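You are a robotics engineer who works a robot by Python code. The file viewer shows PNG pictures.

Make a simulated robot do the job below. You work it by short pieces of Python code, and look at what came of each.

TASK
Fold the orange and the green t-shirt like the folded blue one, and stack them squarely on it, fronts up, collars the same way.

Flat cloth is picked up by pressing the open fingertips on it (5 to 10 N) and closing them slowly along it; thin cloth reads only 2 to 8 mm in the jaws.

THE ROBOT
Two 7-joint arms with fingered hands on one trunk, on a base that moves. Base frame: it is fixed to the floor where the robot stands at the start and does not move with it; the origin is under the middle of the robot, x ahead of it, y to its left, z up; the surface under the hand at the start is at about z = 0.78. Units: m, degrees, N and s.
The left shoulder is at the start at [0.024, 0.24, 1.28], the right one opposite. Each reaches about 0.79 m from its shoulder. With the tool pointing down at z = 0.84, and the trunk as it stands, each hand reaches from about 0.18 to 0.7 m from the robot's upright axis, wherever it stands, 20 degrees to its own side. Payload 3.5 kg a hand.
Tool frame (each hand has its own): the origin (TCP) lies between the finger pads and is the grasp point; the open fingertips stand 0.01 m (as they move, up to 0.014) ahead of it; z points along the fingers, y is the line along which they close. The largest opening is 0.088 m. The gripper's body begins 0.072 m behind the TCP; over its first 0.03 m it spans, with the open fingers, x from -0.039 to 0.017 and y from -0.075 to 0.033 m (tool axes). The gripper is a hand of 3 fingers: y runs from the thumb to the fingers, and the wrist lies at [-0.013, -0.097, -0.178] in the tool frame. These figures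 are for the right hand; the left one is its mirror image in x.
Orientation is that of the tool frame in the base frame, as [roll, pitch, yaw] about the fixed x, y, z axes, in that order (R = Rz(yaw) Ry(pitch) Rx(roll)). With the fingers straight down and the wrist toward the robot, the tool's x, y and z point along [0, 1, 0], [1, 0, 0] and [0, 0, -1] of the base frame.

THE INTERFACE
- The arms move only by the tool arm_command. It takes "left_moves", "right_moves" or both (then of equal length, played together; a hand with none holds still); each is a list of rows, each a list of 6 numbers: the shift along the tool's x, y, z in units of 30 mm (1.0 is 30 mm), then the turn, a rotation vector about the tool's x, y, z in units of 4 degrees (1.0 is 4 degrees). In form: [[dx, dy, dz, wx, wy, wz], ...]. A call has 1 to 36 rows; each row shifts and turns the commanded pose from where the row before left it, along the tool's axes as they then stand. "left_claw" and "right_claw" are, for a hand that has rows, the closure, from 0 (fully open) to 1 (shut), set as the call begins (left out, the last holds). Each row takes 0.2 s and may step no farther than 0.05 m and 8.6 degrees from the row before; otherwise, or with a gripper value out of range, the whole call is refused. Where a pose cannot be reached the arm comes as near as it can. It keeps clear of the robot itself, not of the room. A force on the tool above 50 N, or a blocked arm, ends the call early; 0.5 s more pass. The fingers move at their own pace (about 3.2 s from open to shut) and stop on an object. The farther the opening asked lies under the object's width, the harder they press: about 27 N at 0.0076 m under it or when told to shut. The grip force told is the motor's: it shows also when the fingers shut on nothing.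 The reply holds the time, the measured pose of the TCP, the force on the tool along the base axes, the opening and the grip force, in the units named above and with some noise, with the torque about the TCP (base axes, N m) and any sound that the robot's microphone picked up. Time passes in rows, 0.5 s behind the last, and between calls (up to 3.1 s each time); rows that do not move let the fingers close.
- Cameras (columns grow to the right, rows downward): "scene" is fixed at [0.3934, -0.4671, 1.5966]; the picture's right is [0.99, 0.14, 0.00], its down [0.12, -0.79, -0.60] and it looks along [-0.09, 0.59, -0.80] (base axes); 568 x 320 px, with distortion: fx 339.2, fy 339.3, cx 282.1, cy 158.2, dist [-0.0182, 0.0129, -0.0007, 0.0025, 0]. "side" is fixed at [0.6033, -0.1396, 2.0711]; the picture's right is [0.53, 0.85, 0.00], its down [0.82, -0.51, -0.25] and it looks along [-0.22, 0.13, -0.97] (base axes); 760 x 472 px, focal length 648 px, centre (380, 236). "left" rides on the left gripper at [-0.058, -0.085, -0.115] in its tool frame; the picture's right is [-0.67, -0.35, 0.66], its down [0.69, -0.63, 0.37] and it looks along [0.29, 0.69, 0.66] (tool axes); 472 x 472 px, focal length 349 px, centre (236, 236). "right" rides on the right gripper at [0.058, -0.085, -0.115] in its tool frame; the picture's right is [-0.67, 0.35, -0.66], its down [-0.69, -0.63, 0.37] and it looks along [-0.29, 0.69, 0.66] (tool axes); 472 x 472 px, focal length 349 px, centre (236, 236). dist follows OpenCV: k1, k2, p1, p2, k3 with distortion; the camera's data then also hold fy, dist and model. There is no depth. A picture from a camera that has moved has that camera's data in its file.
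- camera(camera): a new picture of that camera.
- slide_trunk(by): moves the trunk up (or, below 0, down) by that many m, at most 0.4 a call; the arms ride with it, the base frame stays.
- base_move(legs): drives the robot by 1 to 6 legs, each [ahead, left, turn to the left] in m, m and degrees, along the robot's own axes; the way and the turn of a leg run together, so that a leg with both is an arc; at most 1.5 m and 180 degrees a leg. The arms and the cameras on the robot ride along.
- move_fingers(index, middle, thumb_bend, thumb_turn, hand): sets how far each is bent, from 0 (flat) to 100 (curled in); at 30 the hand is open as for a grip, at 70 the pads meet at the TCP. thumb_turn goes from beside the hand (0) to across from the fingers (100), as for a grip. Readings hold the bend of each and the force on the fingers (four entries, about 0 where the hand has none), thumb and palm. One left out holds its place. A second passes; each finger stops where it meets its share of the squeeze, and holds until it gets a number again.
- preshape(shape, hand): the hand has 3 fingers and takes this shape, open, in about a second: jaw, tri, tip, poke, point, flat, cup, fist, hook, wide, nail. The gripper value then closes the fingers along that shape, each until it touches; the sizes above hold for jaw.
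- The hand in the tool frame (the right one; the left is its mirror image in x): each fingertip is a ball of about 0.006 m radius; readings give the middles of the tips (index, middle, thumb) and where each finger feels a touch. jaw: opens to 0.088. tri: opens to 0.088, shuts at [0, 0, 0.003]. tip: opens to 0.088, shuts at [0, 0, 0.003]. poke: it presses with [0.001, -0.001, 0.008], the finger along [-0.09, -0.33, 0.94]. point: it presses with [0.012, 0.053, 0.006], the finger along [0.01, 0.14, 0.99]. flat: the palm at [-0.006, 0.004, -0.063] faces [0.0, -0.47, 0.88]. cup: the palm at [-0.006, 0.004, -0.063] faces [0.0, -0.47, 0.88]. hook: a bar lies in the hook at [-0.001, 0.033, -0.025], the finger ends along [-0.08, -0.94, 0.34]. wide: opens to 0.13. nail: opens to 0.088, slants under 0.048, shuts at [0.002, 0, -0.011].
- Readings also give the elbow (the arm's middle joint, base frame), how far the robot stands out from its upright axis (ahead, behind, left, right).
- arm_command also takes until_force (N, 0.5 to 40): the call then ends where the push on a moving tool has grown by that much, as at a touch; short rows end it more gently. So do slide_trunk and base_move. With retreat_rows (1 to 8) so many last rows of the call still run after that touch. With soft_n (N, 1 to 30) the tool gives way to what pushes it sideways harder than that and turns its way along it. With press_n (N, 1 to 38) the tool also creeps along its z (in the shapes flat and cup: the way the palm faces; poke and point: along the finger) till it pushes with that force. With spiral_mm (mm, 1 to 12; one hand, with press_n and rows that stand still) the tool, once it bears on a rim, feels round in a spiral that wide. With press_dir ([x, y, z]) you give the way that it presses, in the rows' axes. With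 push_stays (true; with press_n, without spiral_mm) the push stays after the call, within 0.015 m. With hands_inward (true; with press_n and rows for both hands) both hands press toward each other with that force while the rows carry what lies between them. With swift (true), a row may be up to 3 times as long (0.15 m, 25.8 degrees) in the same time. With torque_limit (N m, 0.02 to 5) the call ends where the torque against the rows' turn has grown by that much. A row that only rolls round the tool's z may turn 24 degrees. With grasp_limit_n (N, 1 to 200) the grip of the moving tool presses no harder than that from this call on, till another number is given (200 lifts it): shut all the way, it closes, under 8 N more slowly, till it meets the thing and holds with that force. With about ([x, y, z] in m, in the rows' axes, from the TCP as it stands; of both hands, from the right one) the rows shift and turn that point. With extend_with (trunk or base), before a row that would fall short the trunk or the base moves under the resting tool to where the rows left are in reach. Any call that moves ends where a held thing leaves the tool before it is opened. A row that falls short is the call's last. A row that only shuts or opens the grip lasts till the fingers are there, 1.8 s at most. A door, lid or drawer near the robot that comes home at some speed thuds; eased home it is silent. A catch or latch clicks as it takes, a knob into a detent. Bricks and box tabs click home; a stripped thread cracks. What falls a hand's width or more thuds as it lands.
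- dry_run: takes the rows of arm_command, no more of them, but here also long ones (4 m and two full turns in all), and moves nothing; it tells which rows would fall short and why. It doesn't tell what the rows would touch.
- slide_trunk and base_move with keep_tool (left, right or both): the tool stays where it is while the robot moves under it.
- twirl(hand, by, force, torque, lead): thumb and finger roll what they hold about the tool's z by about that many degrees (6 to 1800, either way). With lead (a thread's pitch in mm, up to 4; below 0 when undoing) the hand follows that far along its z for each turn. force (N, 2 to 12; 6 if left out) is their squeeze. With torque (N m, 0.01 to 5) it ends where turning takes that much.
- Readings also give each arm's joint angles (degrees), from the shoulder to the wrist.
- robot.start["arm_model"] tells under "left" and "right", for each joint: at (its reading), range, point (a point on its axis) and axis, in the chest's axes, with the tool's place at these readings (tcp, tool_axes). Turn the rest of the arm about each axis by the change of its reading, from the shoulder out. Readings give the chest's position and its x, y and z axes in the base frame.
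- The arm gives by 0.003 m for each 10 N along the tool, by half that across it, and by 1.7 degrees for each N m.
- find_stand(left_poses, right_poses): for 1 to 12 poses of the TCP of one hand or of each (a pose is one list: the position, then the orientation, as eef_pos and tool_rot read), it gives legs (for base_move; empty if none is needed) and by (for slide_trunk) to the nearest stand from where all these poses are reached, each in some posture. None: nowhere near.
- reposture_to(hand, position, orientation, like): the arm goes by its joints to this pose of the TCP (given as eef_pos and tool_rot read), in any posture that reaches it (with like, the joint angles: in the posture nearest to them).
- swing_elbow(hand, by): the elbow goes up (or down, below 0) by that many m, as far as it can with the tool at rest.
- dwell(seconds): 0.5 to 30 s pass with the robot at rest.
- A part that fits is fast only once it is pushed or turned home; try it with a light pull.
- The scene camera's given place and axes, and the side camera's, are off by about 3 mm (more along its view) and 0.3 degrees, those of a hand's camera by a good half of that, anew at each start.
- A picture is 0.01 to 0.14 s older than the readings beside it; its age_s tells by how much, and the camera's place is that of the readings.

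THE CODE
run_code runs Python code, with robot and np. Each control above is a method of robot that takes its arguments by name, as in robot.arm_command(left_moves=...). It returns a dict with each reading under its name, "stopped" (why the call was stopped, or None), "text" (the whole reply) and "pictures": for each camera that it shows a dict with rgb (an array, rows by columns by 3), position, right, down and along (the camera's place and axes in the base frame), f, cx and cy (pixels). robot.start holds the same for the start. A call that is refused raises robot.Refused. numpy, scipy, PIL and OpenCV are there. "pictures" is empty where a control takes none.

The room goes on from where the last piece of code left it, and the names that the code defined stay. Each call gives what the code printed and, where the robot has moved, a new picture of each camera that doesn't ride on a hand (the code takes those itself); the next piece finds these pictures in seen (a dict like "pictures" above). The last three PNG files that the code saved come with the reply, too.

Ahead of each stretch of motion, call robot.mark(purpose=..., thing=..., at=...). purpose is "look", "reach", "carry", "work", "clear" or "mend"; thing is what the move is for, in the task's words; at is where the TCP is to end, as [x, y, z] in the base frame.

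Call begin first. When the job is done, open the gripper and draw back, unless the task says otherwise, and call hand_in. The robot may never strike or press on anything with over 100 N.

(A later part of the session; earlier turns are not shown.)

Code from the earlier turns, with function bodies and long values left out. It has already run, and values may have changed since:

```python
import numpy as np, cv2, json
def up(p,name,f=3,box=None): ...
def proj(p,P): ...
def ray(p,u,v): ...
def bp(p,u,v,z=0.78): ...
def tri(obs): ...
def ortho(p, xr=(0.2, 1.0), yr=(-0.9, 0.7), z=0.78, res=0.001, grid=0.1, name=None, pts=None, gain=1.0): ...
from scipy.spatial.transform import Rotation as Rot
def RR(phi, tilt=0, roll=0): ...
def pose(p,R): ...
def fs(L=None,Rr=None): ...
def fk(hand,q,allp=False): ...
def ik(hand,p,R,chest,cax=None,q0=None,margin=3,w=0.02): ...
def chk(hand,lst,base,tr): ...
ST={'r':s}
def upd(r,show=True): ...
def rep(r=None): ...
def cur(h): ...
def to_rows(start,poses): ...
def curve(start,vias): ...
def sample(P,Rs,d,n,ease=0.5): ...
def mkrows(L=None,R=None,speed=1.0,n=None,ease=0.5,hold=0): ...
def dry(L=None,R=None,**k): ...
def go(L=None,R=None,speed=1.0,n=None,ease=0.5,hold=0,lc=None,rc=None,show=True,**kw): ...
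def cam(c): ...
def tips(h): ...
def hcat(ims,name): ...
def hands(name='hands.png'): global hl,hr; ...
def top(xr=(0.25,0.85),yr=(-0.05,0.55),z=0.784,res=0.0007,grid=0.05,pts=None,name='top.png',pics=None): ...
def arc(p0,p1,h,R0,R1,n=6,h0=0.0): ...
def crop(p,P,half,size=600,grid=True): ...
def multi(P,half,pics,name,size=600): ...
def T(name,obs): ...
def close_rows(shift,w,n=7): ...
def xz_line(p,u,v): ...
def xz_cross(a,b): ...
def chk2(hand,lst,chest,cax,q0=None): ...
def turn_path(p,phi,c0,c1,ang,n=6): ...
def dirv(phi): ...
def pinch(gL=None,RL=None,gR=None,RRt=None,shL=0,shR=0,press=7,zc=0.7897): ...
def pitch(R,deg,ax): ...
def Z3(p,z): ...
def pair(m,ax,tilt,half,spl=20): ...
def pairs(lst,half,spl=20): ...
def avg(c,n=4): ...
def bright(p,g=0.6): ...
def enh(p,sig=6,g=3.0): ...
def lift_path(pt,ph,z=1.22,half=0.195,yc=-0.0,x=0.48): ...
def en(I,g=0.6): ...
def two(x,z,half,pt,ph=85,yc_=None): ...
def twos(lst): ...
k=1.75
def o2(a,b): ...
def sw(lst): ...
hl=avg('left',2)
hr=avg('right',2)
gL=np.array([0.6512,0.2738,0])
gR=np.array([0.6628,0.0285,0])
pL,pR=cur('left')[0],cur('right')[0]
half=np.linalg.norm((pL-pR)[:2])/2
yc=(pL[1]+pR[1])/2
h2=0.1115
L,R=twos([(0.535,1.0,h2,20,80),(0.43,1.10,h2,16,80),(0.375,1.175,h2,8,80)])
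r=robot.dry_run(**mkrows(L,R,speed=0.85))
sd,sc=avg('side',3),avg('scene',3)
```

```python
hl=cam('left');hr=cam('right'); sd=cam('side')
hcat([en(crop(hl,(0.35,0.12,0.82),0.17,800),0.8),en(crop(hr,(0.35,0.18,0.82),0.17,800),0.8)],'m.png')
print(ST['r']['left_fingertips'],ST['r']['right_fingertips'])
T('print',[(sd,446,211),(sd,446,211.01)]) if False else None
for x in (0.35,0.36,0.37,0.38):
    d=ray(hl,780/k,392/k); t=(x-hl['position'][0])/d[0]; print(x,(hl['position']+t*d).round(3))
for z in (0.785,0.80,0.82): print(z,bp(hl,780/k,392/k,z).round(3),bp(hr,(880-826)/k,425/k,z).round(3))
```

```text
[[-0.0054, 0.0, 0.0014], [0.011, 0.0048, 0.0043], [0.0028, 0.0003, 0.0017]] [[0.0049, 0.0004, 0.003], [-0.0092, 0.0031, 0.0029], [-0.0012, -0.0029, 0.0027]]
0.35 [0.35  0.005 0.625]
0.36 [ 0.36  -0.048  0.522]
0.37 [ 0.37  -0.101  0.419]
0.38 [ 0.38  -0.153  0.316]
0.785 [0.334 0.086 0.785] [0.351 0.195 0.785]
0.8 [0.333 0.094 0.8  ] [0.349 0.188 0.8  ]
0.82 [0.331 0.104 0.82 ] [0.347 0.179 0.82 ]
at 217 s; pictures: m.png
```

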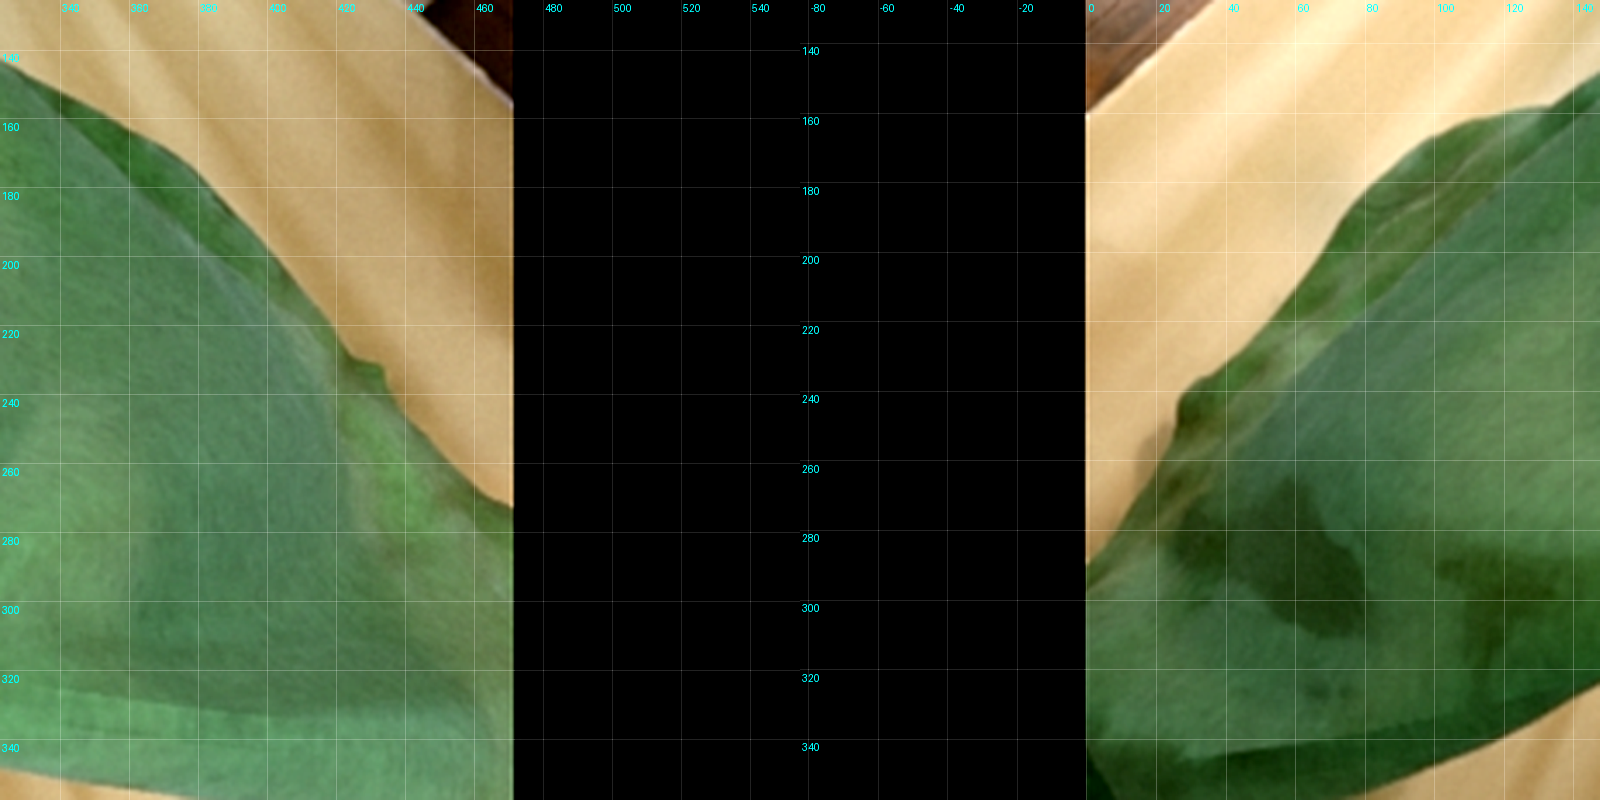

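```python
L,R=twos([(0.387,1.135,h2,12,80),(0.445,1.06,h2,20,80),(0.54,0.965,h2,25,80),(0.63,0.875,h2+0.001,22,80),(0.685,0.82,h2+0.002,17,80),(0.70,0.802,h2+0.002,15,80)])
r=robot.dry_run(**mkrows(L,R,speed=0.8)); print(r['text']); assert 'short' not in r['text']
robot.mark(purpose='work',thing='green t-shirt',at=[0.70,yc+h2,0.802])
go(L,R,speed=0.8)
hands()
top((0.25,0.78),(-0.13,0.43),res=0.00065)
```

```text
every row is in reach
left fingertips at the last pose, as now bent (base frame): [[0.695, 0.264, 0.798], [0.712, 0.26, 0.8], [0.703, 0.265, 0.8]]
right fingertips at the last pose, as now bent (base frame): [[0.697, 0.039, 0.798], [0.71, 0.039, 0.801], [0.702, 0.034, 0.799]]
t 220.7 stopped None base [0.0524, 0.1244, 0.1] chest [0.0603, 0.1297, 1.1679]
  left [0.6995, 0.2638, 0.8011] [177.3, -14.8, 10.3] F [-1.6, 2.3, 1.4] w 0.0 gf 27.3 elb [0.369, 0.424, 1.021] q [60, 24, -32, 43, 98, -68, -61]
  right [0.7001, 0.0369, 0.8013] [177.5, 14.6, 169.9] F [-2.1, 3.0, 2.6] w 0.0 gf 26.9 elb [0.37, -0.13, 1.012] q [60, 16, -22, 42, 86, -71, -58]
at 221 s; pictures: scene, side, hands.png, top.png
```

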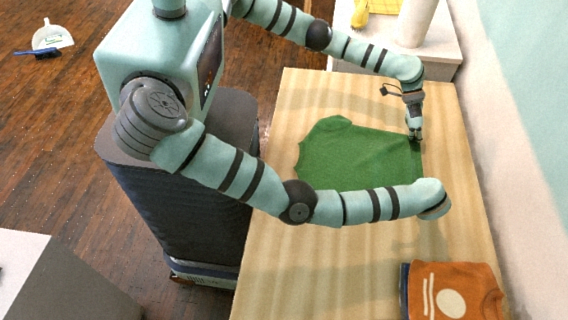

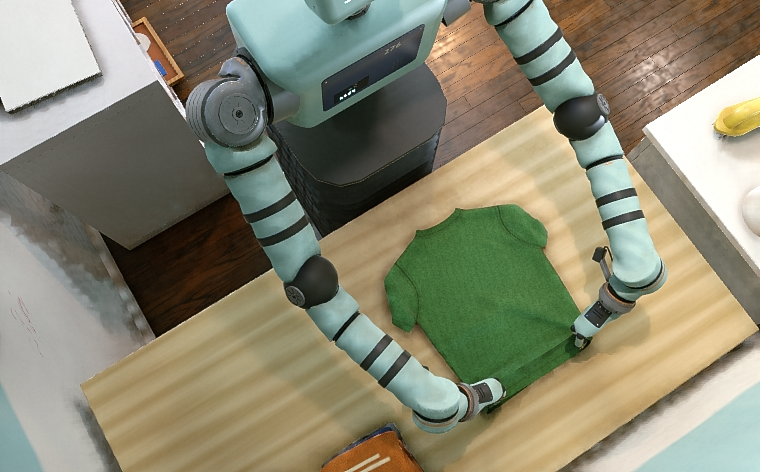

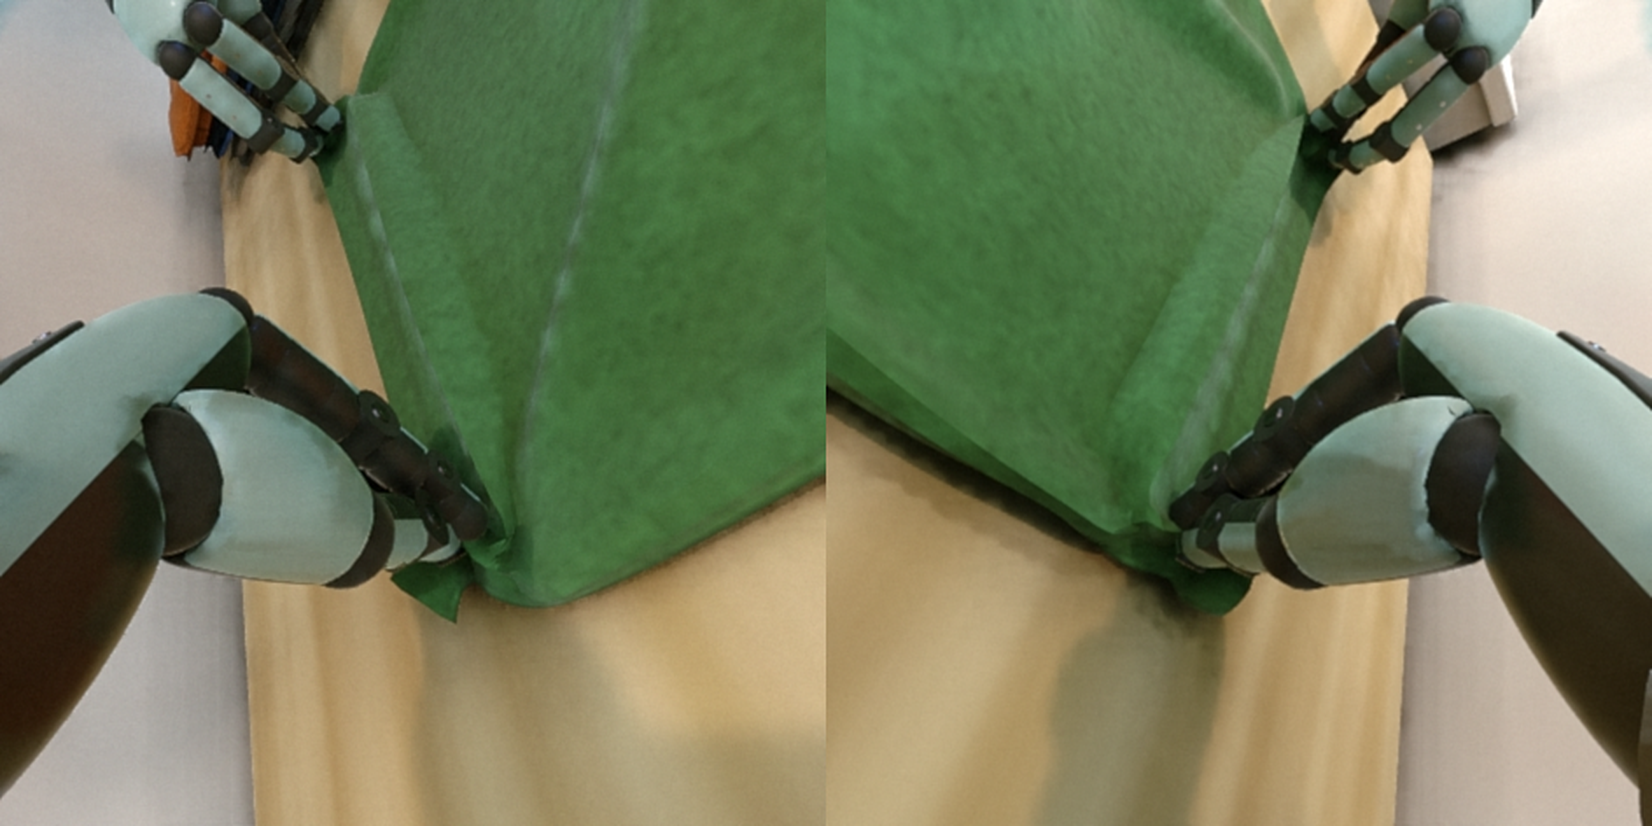

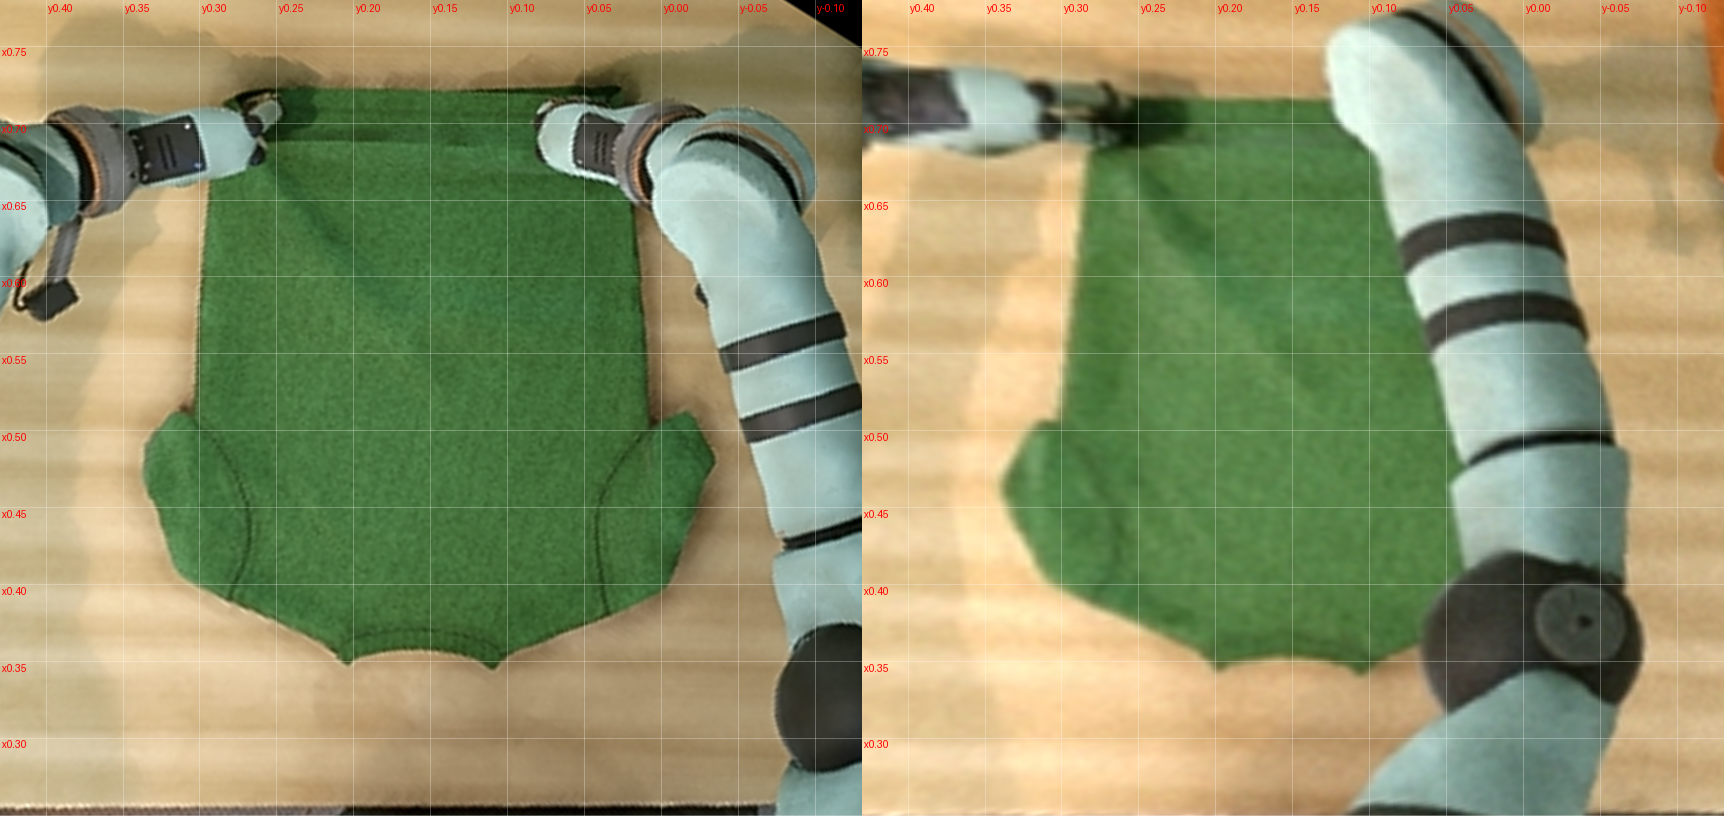

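```python
robot.mark(purpose='work',thing='green t-shirt',at=[0.722,yc+0.1135,0.80])
upd(robot.slide_trunk(by=-0.10,keep_tool='both'))
L,R=twos([(0.722,0.80,0.1145,14,80)])
r=robot.dry_run(**mkrows(L,R)); print(r['text']); assert 'short' not in r['text']
go(L,R,n=3)
hands()
top((0.25,0.78),(-0.13,0.43),res=0.00065)
```

```text
t 223.0 stopped None base [0.0524, 0.1244, 0.1] chest [0.1005, 0.13, 1.0602]
  left [0.6987, 0.2643, 0.8023] [177.3, -14.8, 10.7] F [-1.4, 1.6, 0.7] w 0.0 gf 27.1 elb [0.394, 0.494, 0.925] q [64, 40, -31, 76, 99, -79, -31]
  right [0.6999, 0.0373, 0.8026] [177.6, 14.8, 169.8] F [-4.2, 2.3, 2.6] w 0.0 gf 27.2 elb [0.4, -0.186, 0.898] q [63, 29, -22, 76, 90, -88, -27]
every row is in reach
left fingertips at the last pose, as now bent (base frame): [[0.717, 0.272, 0.799], [0.735, 0.257, 0.796], [0.727, 0.259, 0.801]]
right fingertips at the last pose, as now bent (base frame): [[0.719, 0.038, 0.795], [0.732, 0.037, 0.798], [0.724, 0.034, 0.796]]
t 224.6 stopped None base [0.0524, 0.1244, 0.1] chest [0.101, 0.1299, 1.0601]
  left [0.7225, 0.2648, 0.799] [177.7, -13.5, 10.0] F [-1.4, 3.9, 1.4] w 0.0 gf 27.1 elb [0.41, 0.472, 0.935] q [68, 36, -31, 66, 101, -81, -37]
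  right [0.7227, 0.0359, 0.7987] [177.3, 13.8, 169.4] F [-2.3, 2.0, 1.5] w 0.0 gf 26.7 elb [0.412, -0.172, 0.911] q [66, 27, -21, 66, 91, -87, -32]
at 225 s; pictures: scene, side, hands.png, top.png
```

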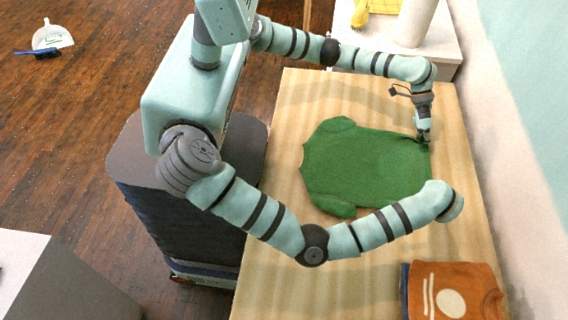

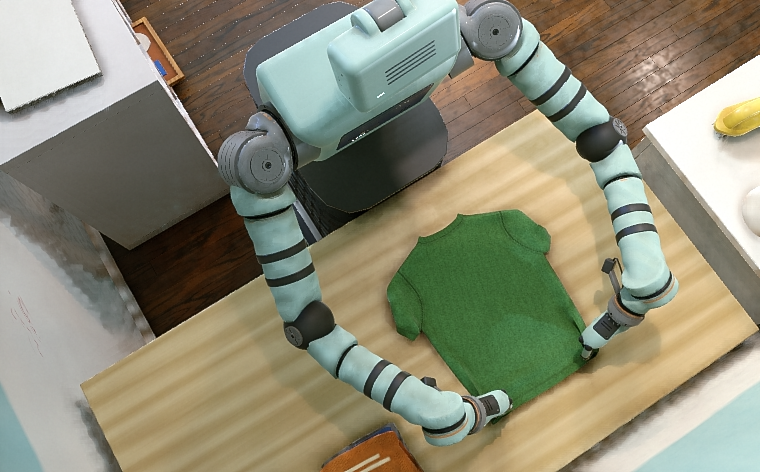

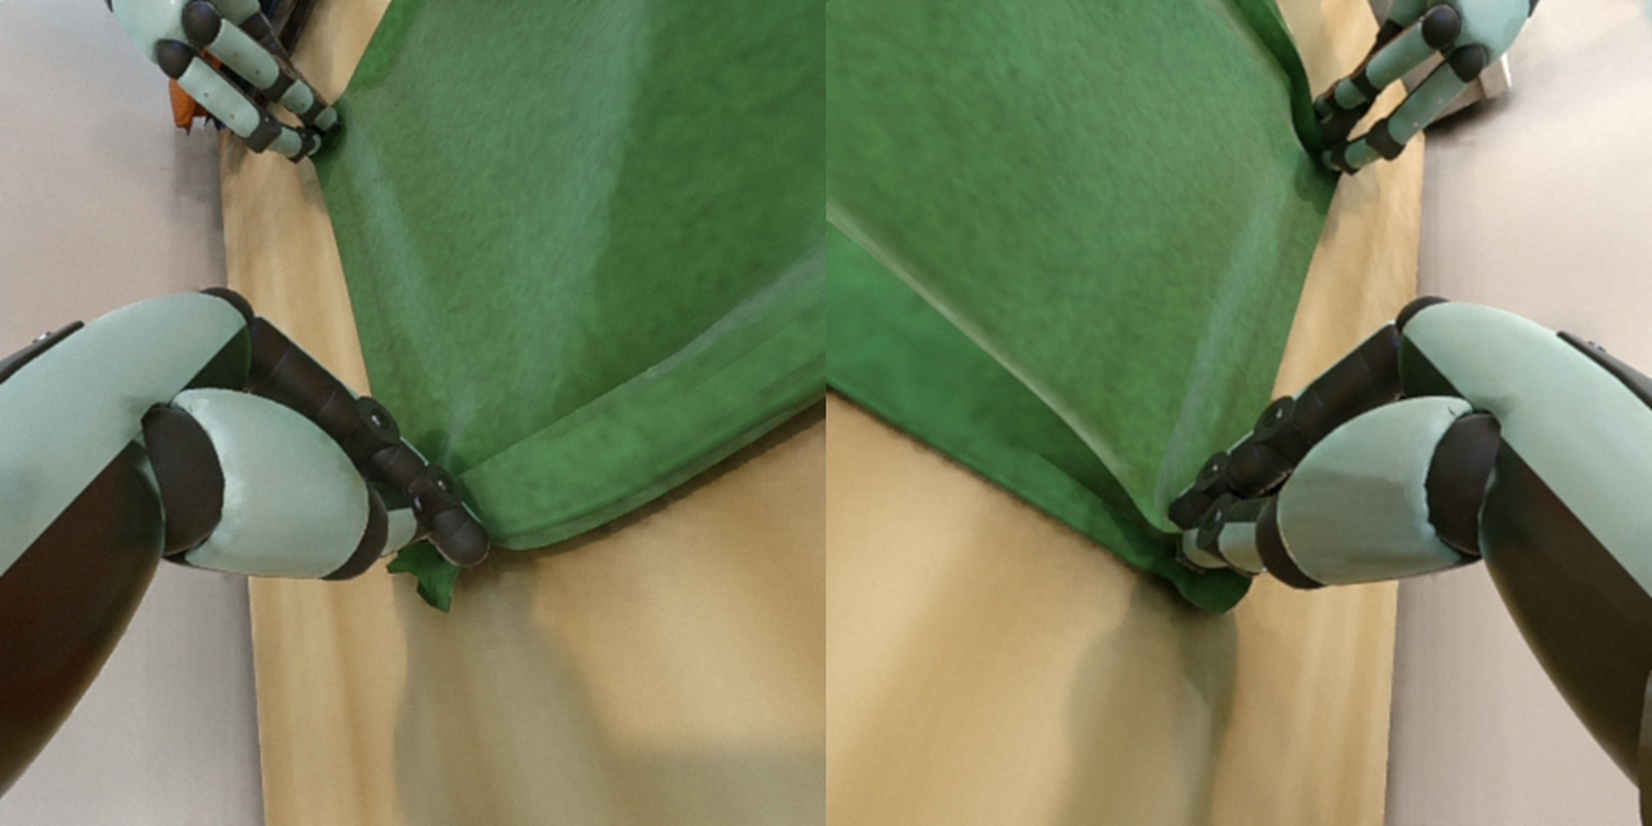

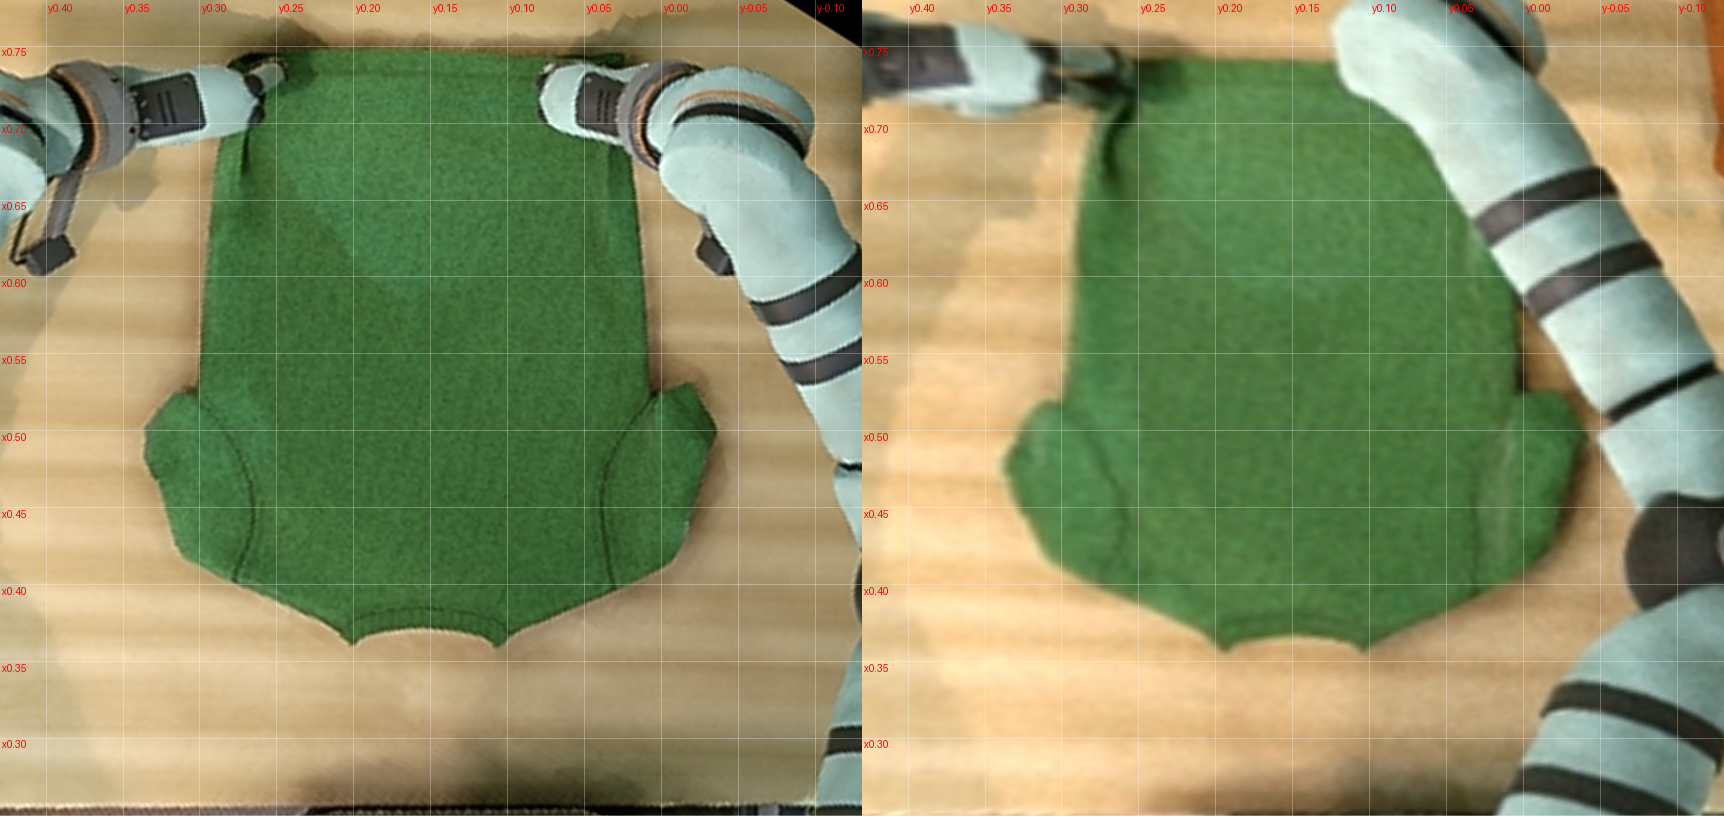

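```python
robot.mark(purpose='clear',thing='green t-shirt (left hem corner)',at=[0.722,0.279,0.795])
go([(np.array([0.7225,0.270,0.7955]),pitch(RR(-82),7,0)),(np.array([0.7225,0.281,0.7945]),pitch(RR(-84),3,0))],None,n=6,ease=1.0,lc=0.73,show=False)
gL=np.array([0.442,0.006,0])
L=[(np.array([0.715,0.284,0.825]),pitch(RR(-84),3,0)),(np.array([0.60,0.19,0.865]),RR(-88)),(np.array([0.47,0.04,0.855]),RR(-92)),(Z3(gL,0.822),RR(-95))]
r=robot.dry_run(**mkrows(L+[(Z3(gL,0.79),RR(-95))],None)); print(r['text']); assert 'short' not in r['text']
robot.mark(purpose='reach',thing='green t-shirt (right sleeve)',at=[float(gL[0]),float(gL[1]),0.79])
go(L,None)
hands()
hcat([en(ortho(hl,(0.37,0.53),(-0.06,0.10),0.79,0.0002,0.02,pts=tips('left')),0.8),en(ortho(cam('side'),(0.35,0.78),(-0.08,0.38),0.785,0.00054,0.05),0.8)],'top.png')
```

```text
every row is in reach
left fingertips at the last pose, as now bent (base frame): [[0.435, -0.012, 0.788], [0.45, -0.012, 0.788], [0.443, 0.025, 0.789]]
t 230.0 stopped None base [0.0524, 0.1244, 0.1] chest [0.1005, 0.1291, 1.0604]
  left [0.4418, 0.0061, 0.823] [179.8, 0.3, -4.8] F [-0.2, 1.0, -0.1] w 0.0255 gf 0.1 elb [0.421, 0.374, 0.916] q [73, 19, -54, 104, 93, -87, 18]
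  right [0.7227, 0.0354, 0.7984] [177.3, 13.8, 169.4] F [-3.2, 3.2, 2.1] w 0.0 gf 26.7 elb [0.412, -0.171, 0.911] q [67, 27, -21, 66, 91, -87, -32]
at 230 s; pictures: scene, side, hands.png, top.png
```

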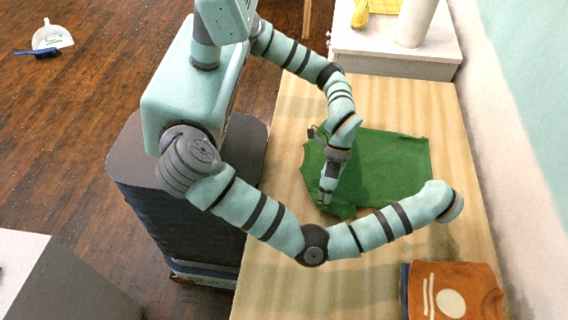

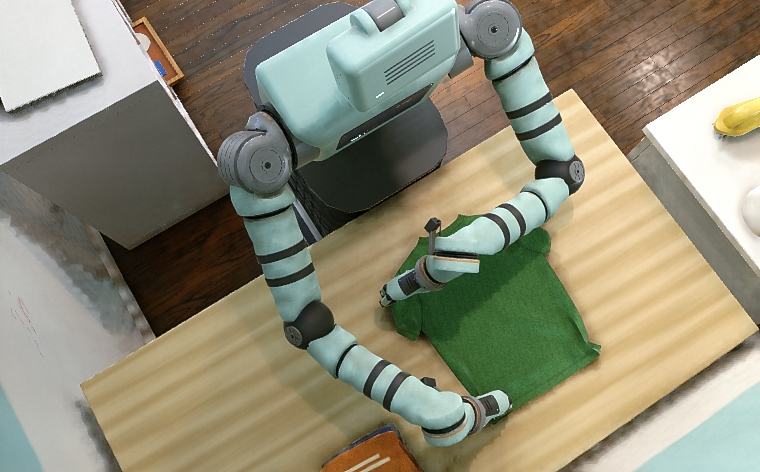

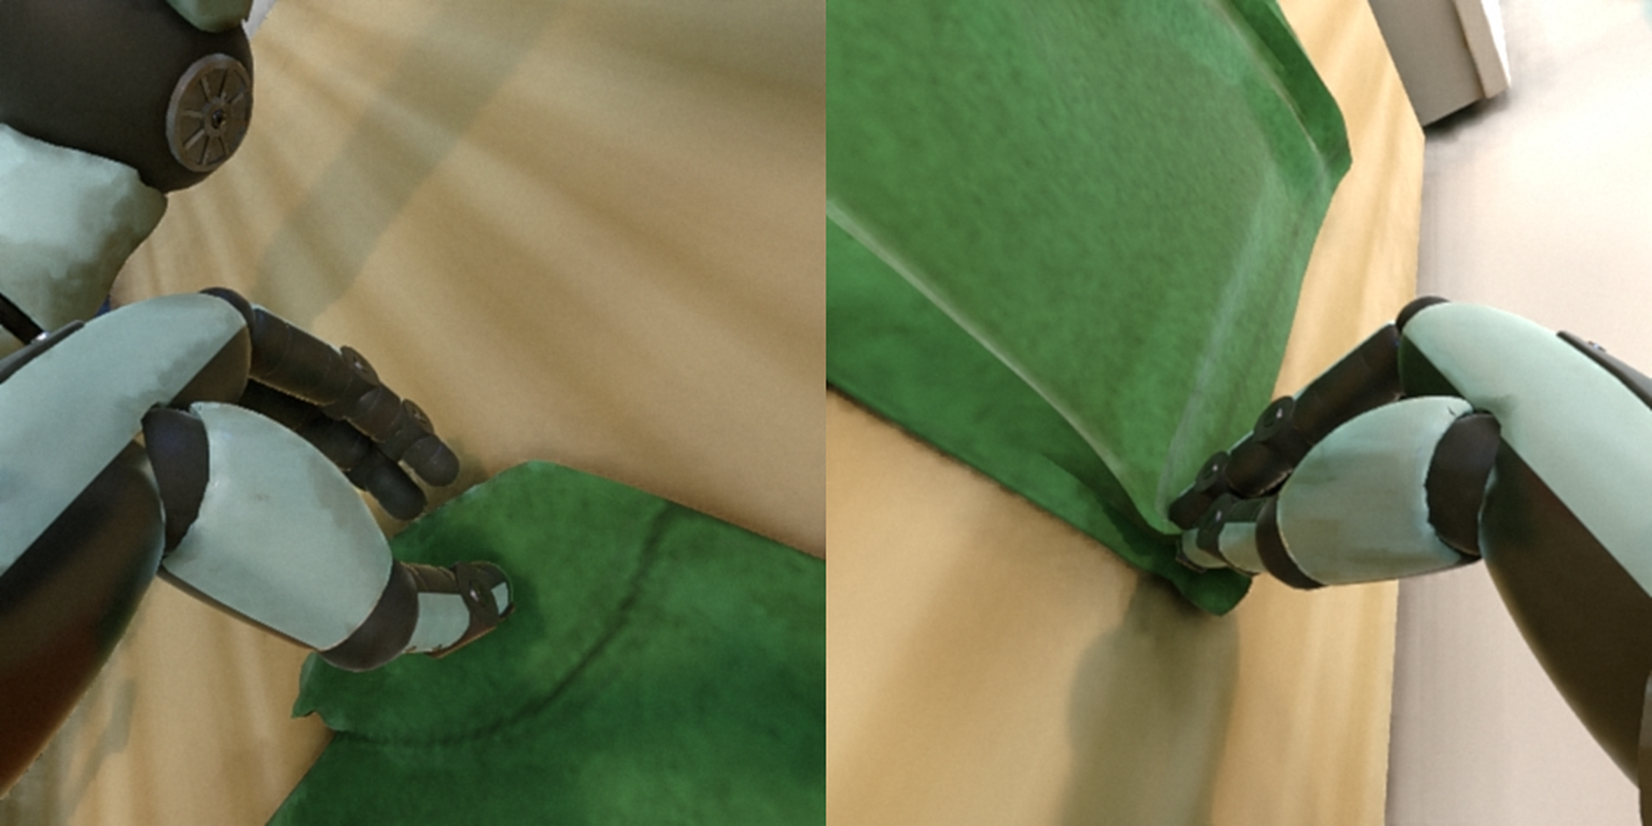

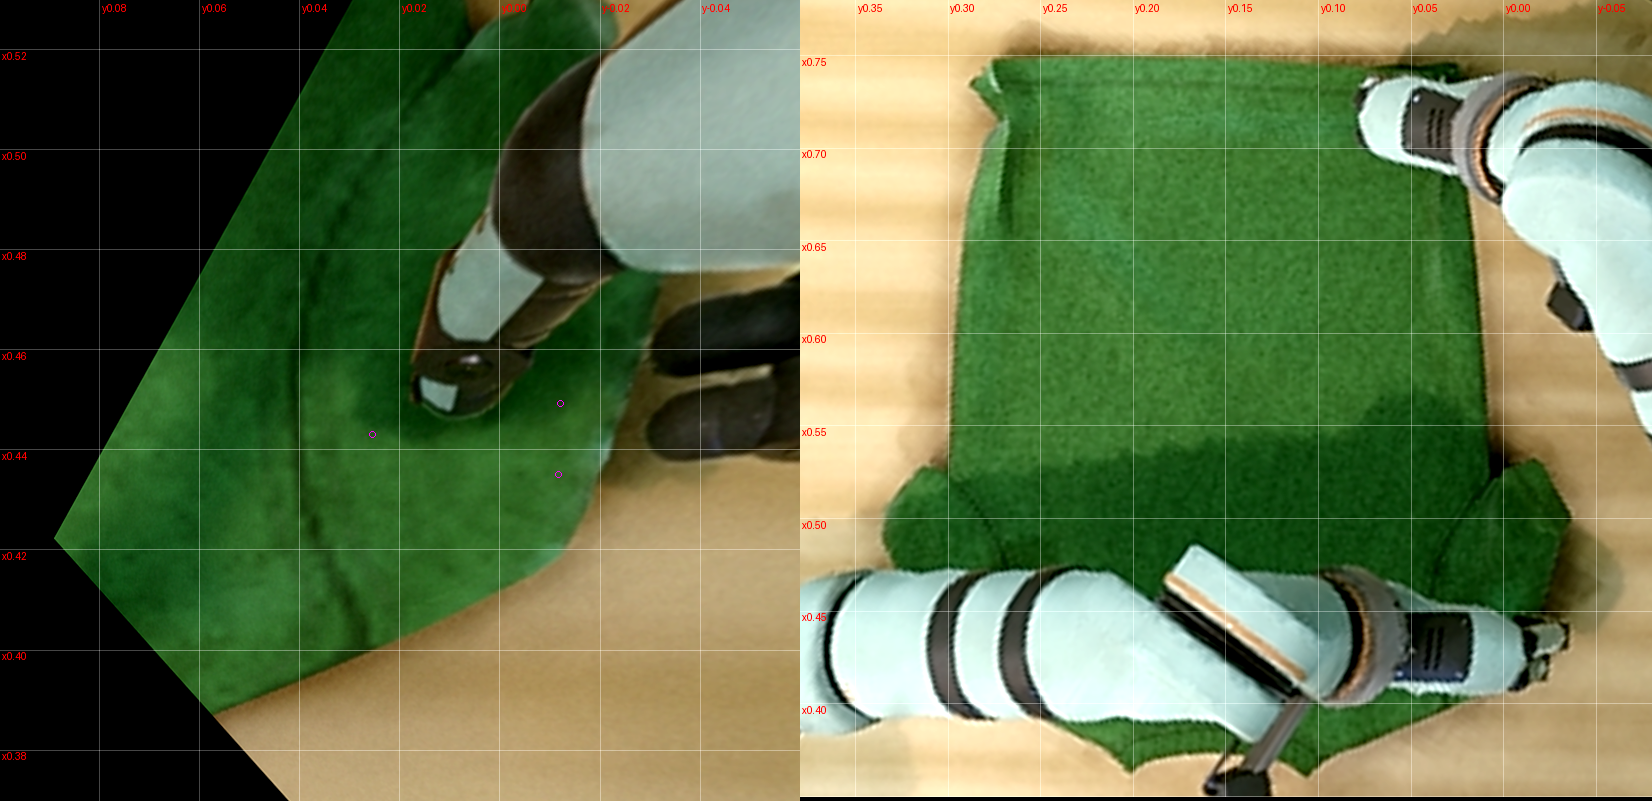

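```python
pinch(gL=np.array([0.4415,0.0068,0]),RL=RR(-95),shL=-0.011,press=7,zc=0.7912)
print(ST['r']['left_fingertips'],ST['r']['right_fingertips'])
pL,pR=cur('left')[0],cur('right')[0]
def rollx(R,deg): return Rot.from_rotvec([np.radians(deg),0,0])*R
RL0,RR0=RR(-95),pitch(RR(80),14,0)
L=arc(pL,[0.4415,0.116,0.812],0.036,RL0,rollx(RR(-92),-22))
R=arc(pR,[0.722,0.092,0.808],0.024,RR0,rollx(RR0,-30))
r=dry(L,R,n=10)
```

```text
t 231.3 stopped None base [0.0524, 0.1244, 0.1] chest [0.0999, 0.1293, 1.0605]
  left [0.4416, 0.0071, 0.7918] [179.8, -0.2, -5.3] F [-1.0, 3.3, 5.5] w 0.0255 gf 0.1 elb [0.41, 0.377, 0.898] q [70, 18, -56, 103, 89, -85, 14]
  right [0.7224, 0.0355, 0.7986] [177.3, 13.8, 169.4] F [-2.8, 2.5, 1.8] w 0.0 gf 27.0 elb [0.412, -0.171, 0.911] q [67, 27, -21, 66, 90, -87, -33]
t 233.2 stopped None base [0.0524, 0.1244, 0.1] chest [0.0996, 0.1295, 1.0605]
  left [0.4427, 0.0178, 0.7925] [179.8, -0.3, -5.3] F [1.1, 1.6, 7.3] w 0.0 gf 26.9 elb [0.41, 0.387, 0.898] q [69, 20, -56, 104, 90, -85, 14]
  right [0.7224, 0.0357, 0.7986] [177.3, 13.8, 169.4] F [-2.9, 3.3, 0.0] w 0.0 gf 27.1 elb [0.412, -0.171, 0.911] q [67, 27, -21, 66, 91, -87, -33]
[[-0.005, -0.0004, 0.0028], [0.0085, 0.0031, 0.0026], [-0.0002, -0.0056, 0.0034]] [[0.0049, 0.0004, 0.003], [-0.0092, 0.0031, 0.0029], [-0.0009, -0.0019, 0.0028]]
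DRY every row is in reach
left fingertips at the last pose, as now bent (base frame): [[0.436, 0.118, 0.806], [0.45, 0.113, 0.808], [0.443, 0.117, 0.807]]
right fingertips at the last pose, as now bent (base frame): [[0.718, 0.092, 0.804], [0.732, 0.093, 0.807], [0.723, 0.089, 0.807]]
at 234 s; pictures: scene, side
```

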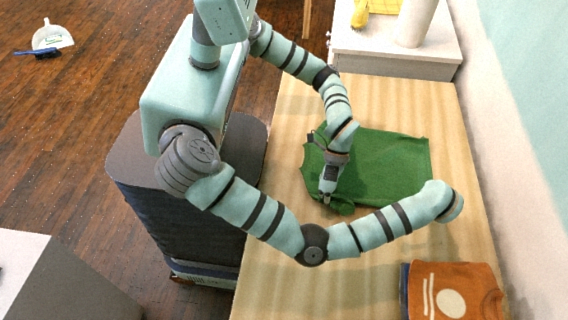

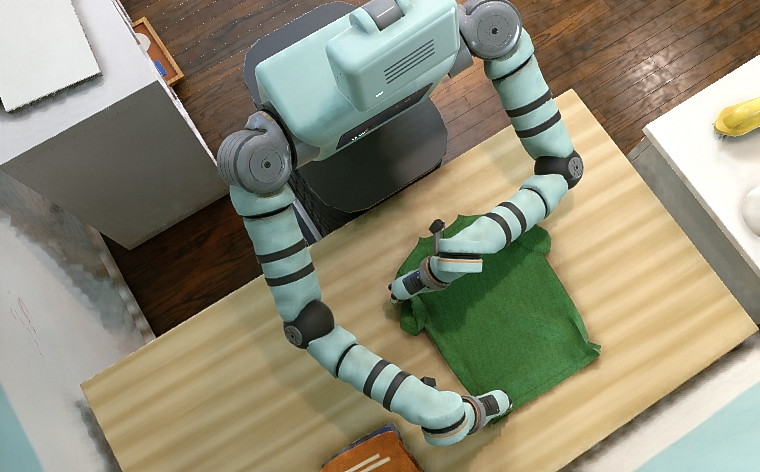

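```python
robot.mark(purpose='work',thing='green t-shirt (right side fold)',at=[0.4415,0.116,0.812])
go(L,R,n=10)
hands()
top((0.30,0.80),(-0.08,0.38),res=0.00055)
```

```text
t 237.0 stopped None base [0.0524, 0.1244, 0.1] chest [0.1004, 0.1303, 1.0603]
  left [0.4406, 0.1161, 0.8097] [158.4, -0.4, -1.4] F [-0.4, 2.7, 0.3] w 0.0 gf 27.3 elb [0.32, 0.507, 0.846] q [44, 37, -37, 121, 96, -70, -9]
  right [0.7225, 0.0927, 0.8084] [-151.5, 17.1, 178.3] F [-3.1, 3.9, 0.5] w 0.0 gf 27.6 elb [0.446, -0.082, 0.97] q [84, 16, -39, 53, 77, -100, -17]
at 239 s; pictures: scene, side, hands.png, top.png
```

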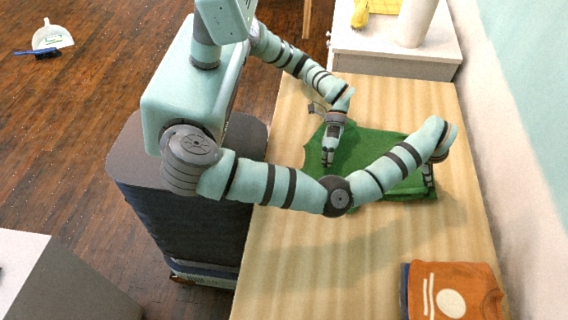

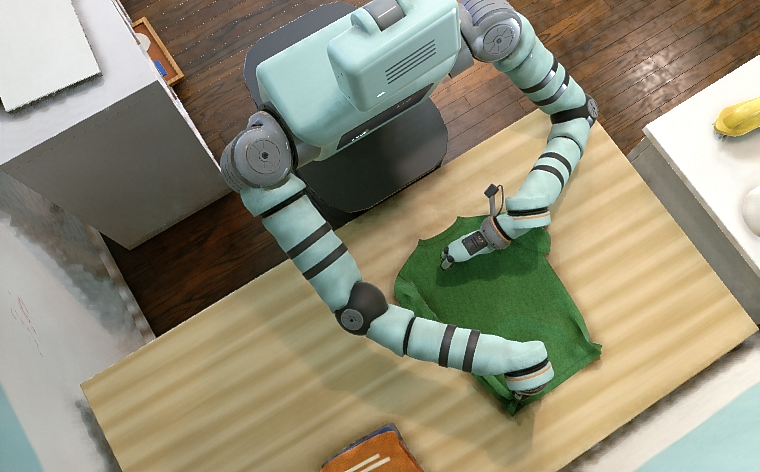

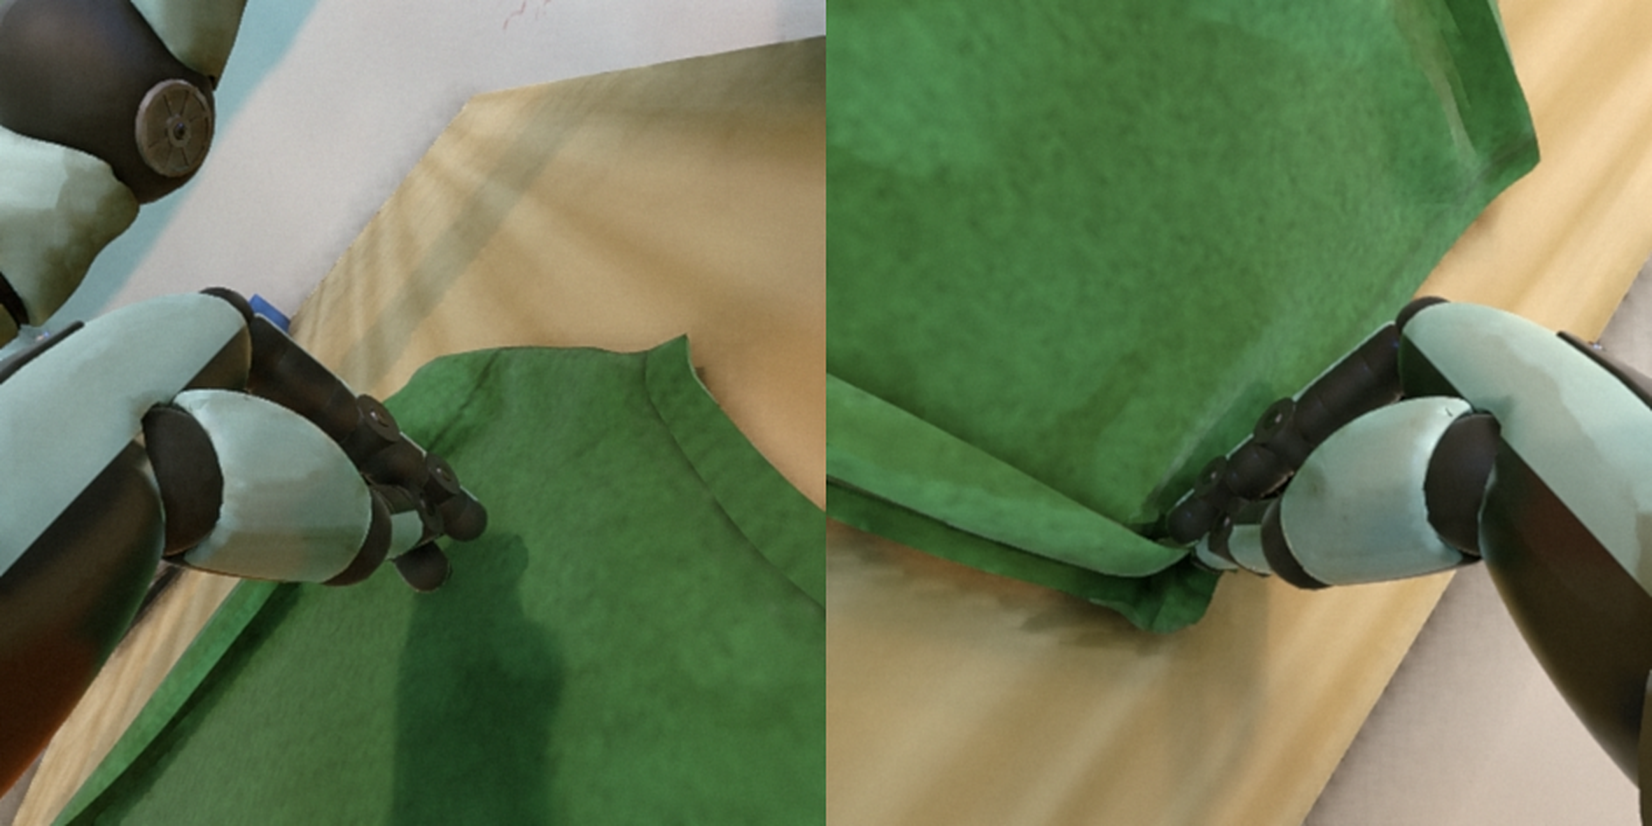

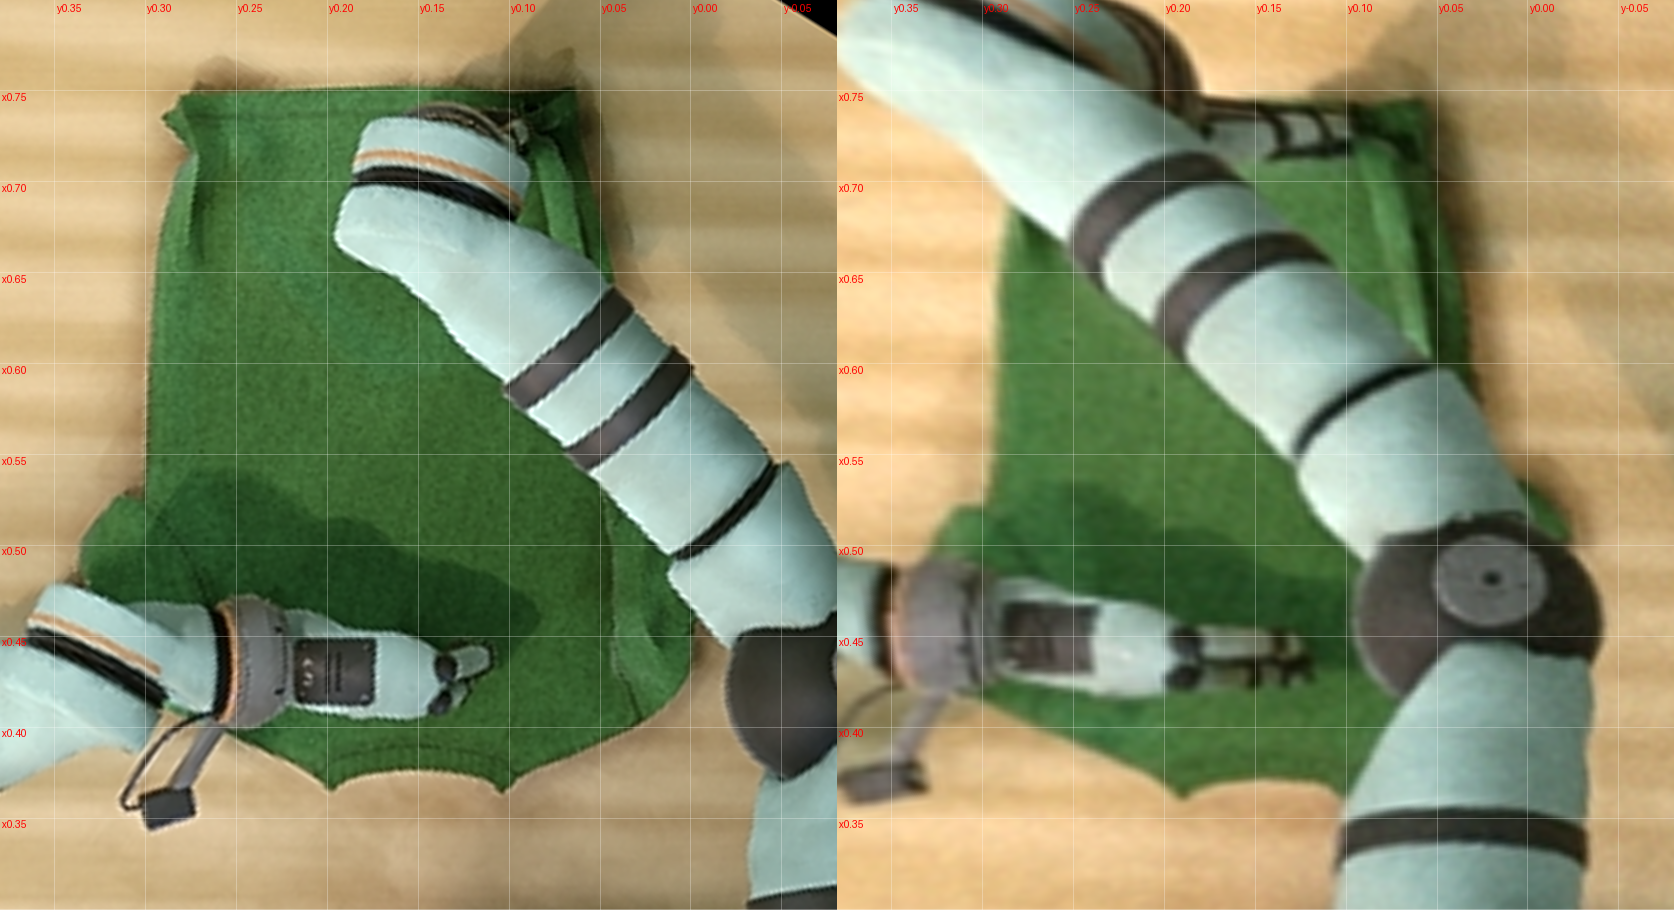

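```python
L=[(np.array([0.44,0.095,0.83]),rollx(RR(-92),-12)),(np.array([0.44,0.05,0.838]),RR(-92))]
r=robot.dry_run(**mkrows(L,None)); print(r['text']); assert 'short' not in r['text']
robot.mark(purpose='mend',thing='green t-shirt (right sleeve)',at=[0.44,0.05,0.838])
go(L,None,lc=0.62,n=6)
hands()
hcat([en(ortho(hl,(0.37,0.55),(-0.06,0.12),0.79,0.00022,0.02,pts=tips('left')),0.8),en(ortho(cam('side'),(0.37,0.55),(-0.06,0.12),0.79,0.00022,0.02),0.8)],'top.png')
```

```text
every row is in reach
left fingertips at the last pose, as now bent (base frame): [[0.435, 0.053, 0.836], [0.449, 0.056, 0.84], [0.441, 0.043, 0.839]]
t 243.1 stopped None base [0.0524, 0.1244, 0.1] chest [0.1007, 0.1302, 1.0603]
  left [0.4397, 0.0494, 0.8378] [-179.9, -0.4, -2.4] F [0.2, 1.6, -0.5] w 0.0317 gf 0.2 elb [0.424, 0.417, 0.93] q [73, 27, -54, 113, 95, -87, 23]
  right [0.7225, 0.0926, 0.8084] [-151.5, 17.1, 178.3] F [-3.3, 4.4, 1.4] w 0.0 gf 27.0 elb [0.446, -0.082, 0.97] q [84, 16, -39, 53, 77, -100, -17]
at 243 s; pictures: scene, side, hands.png, top.png
```

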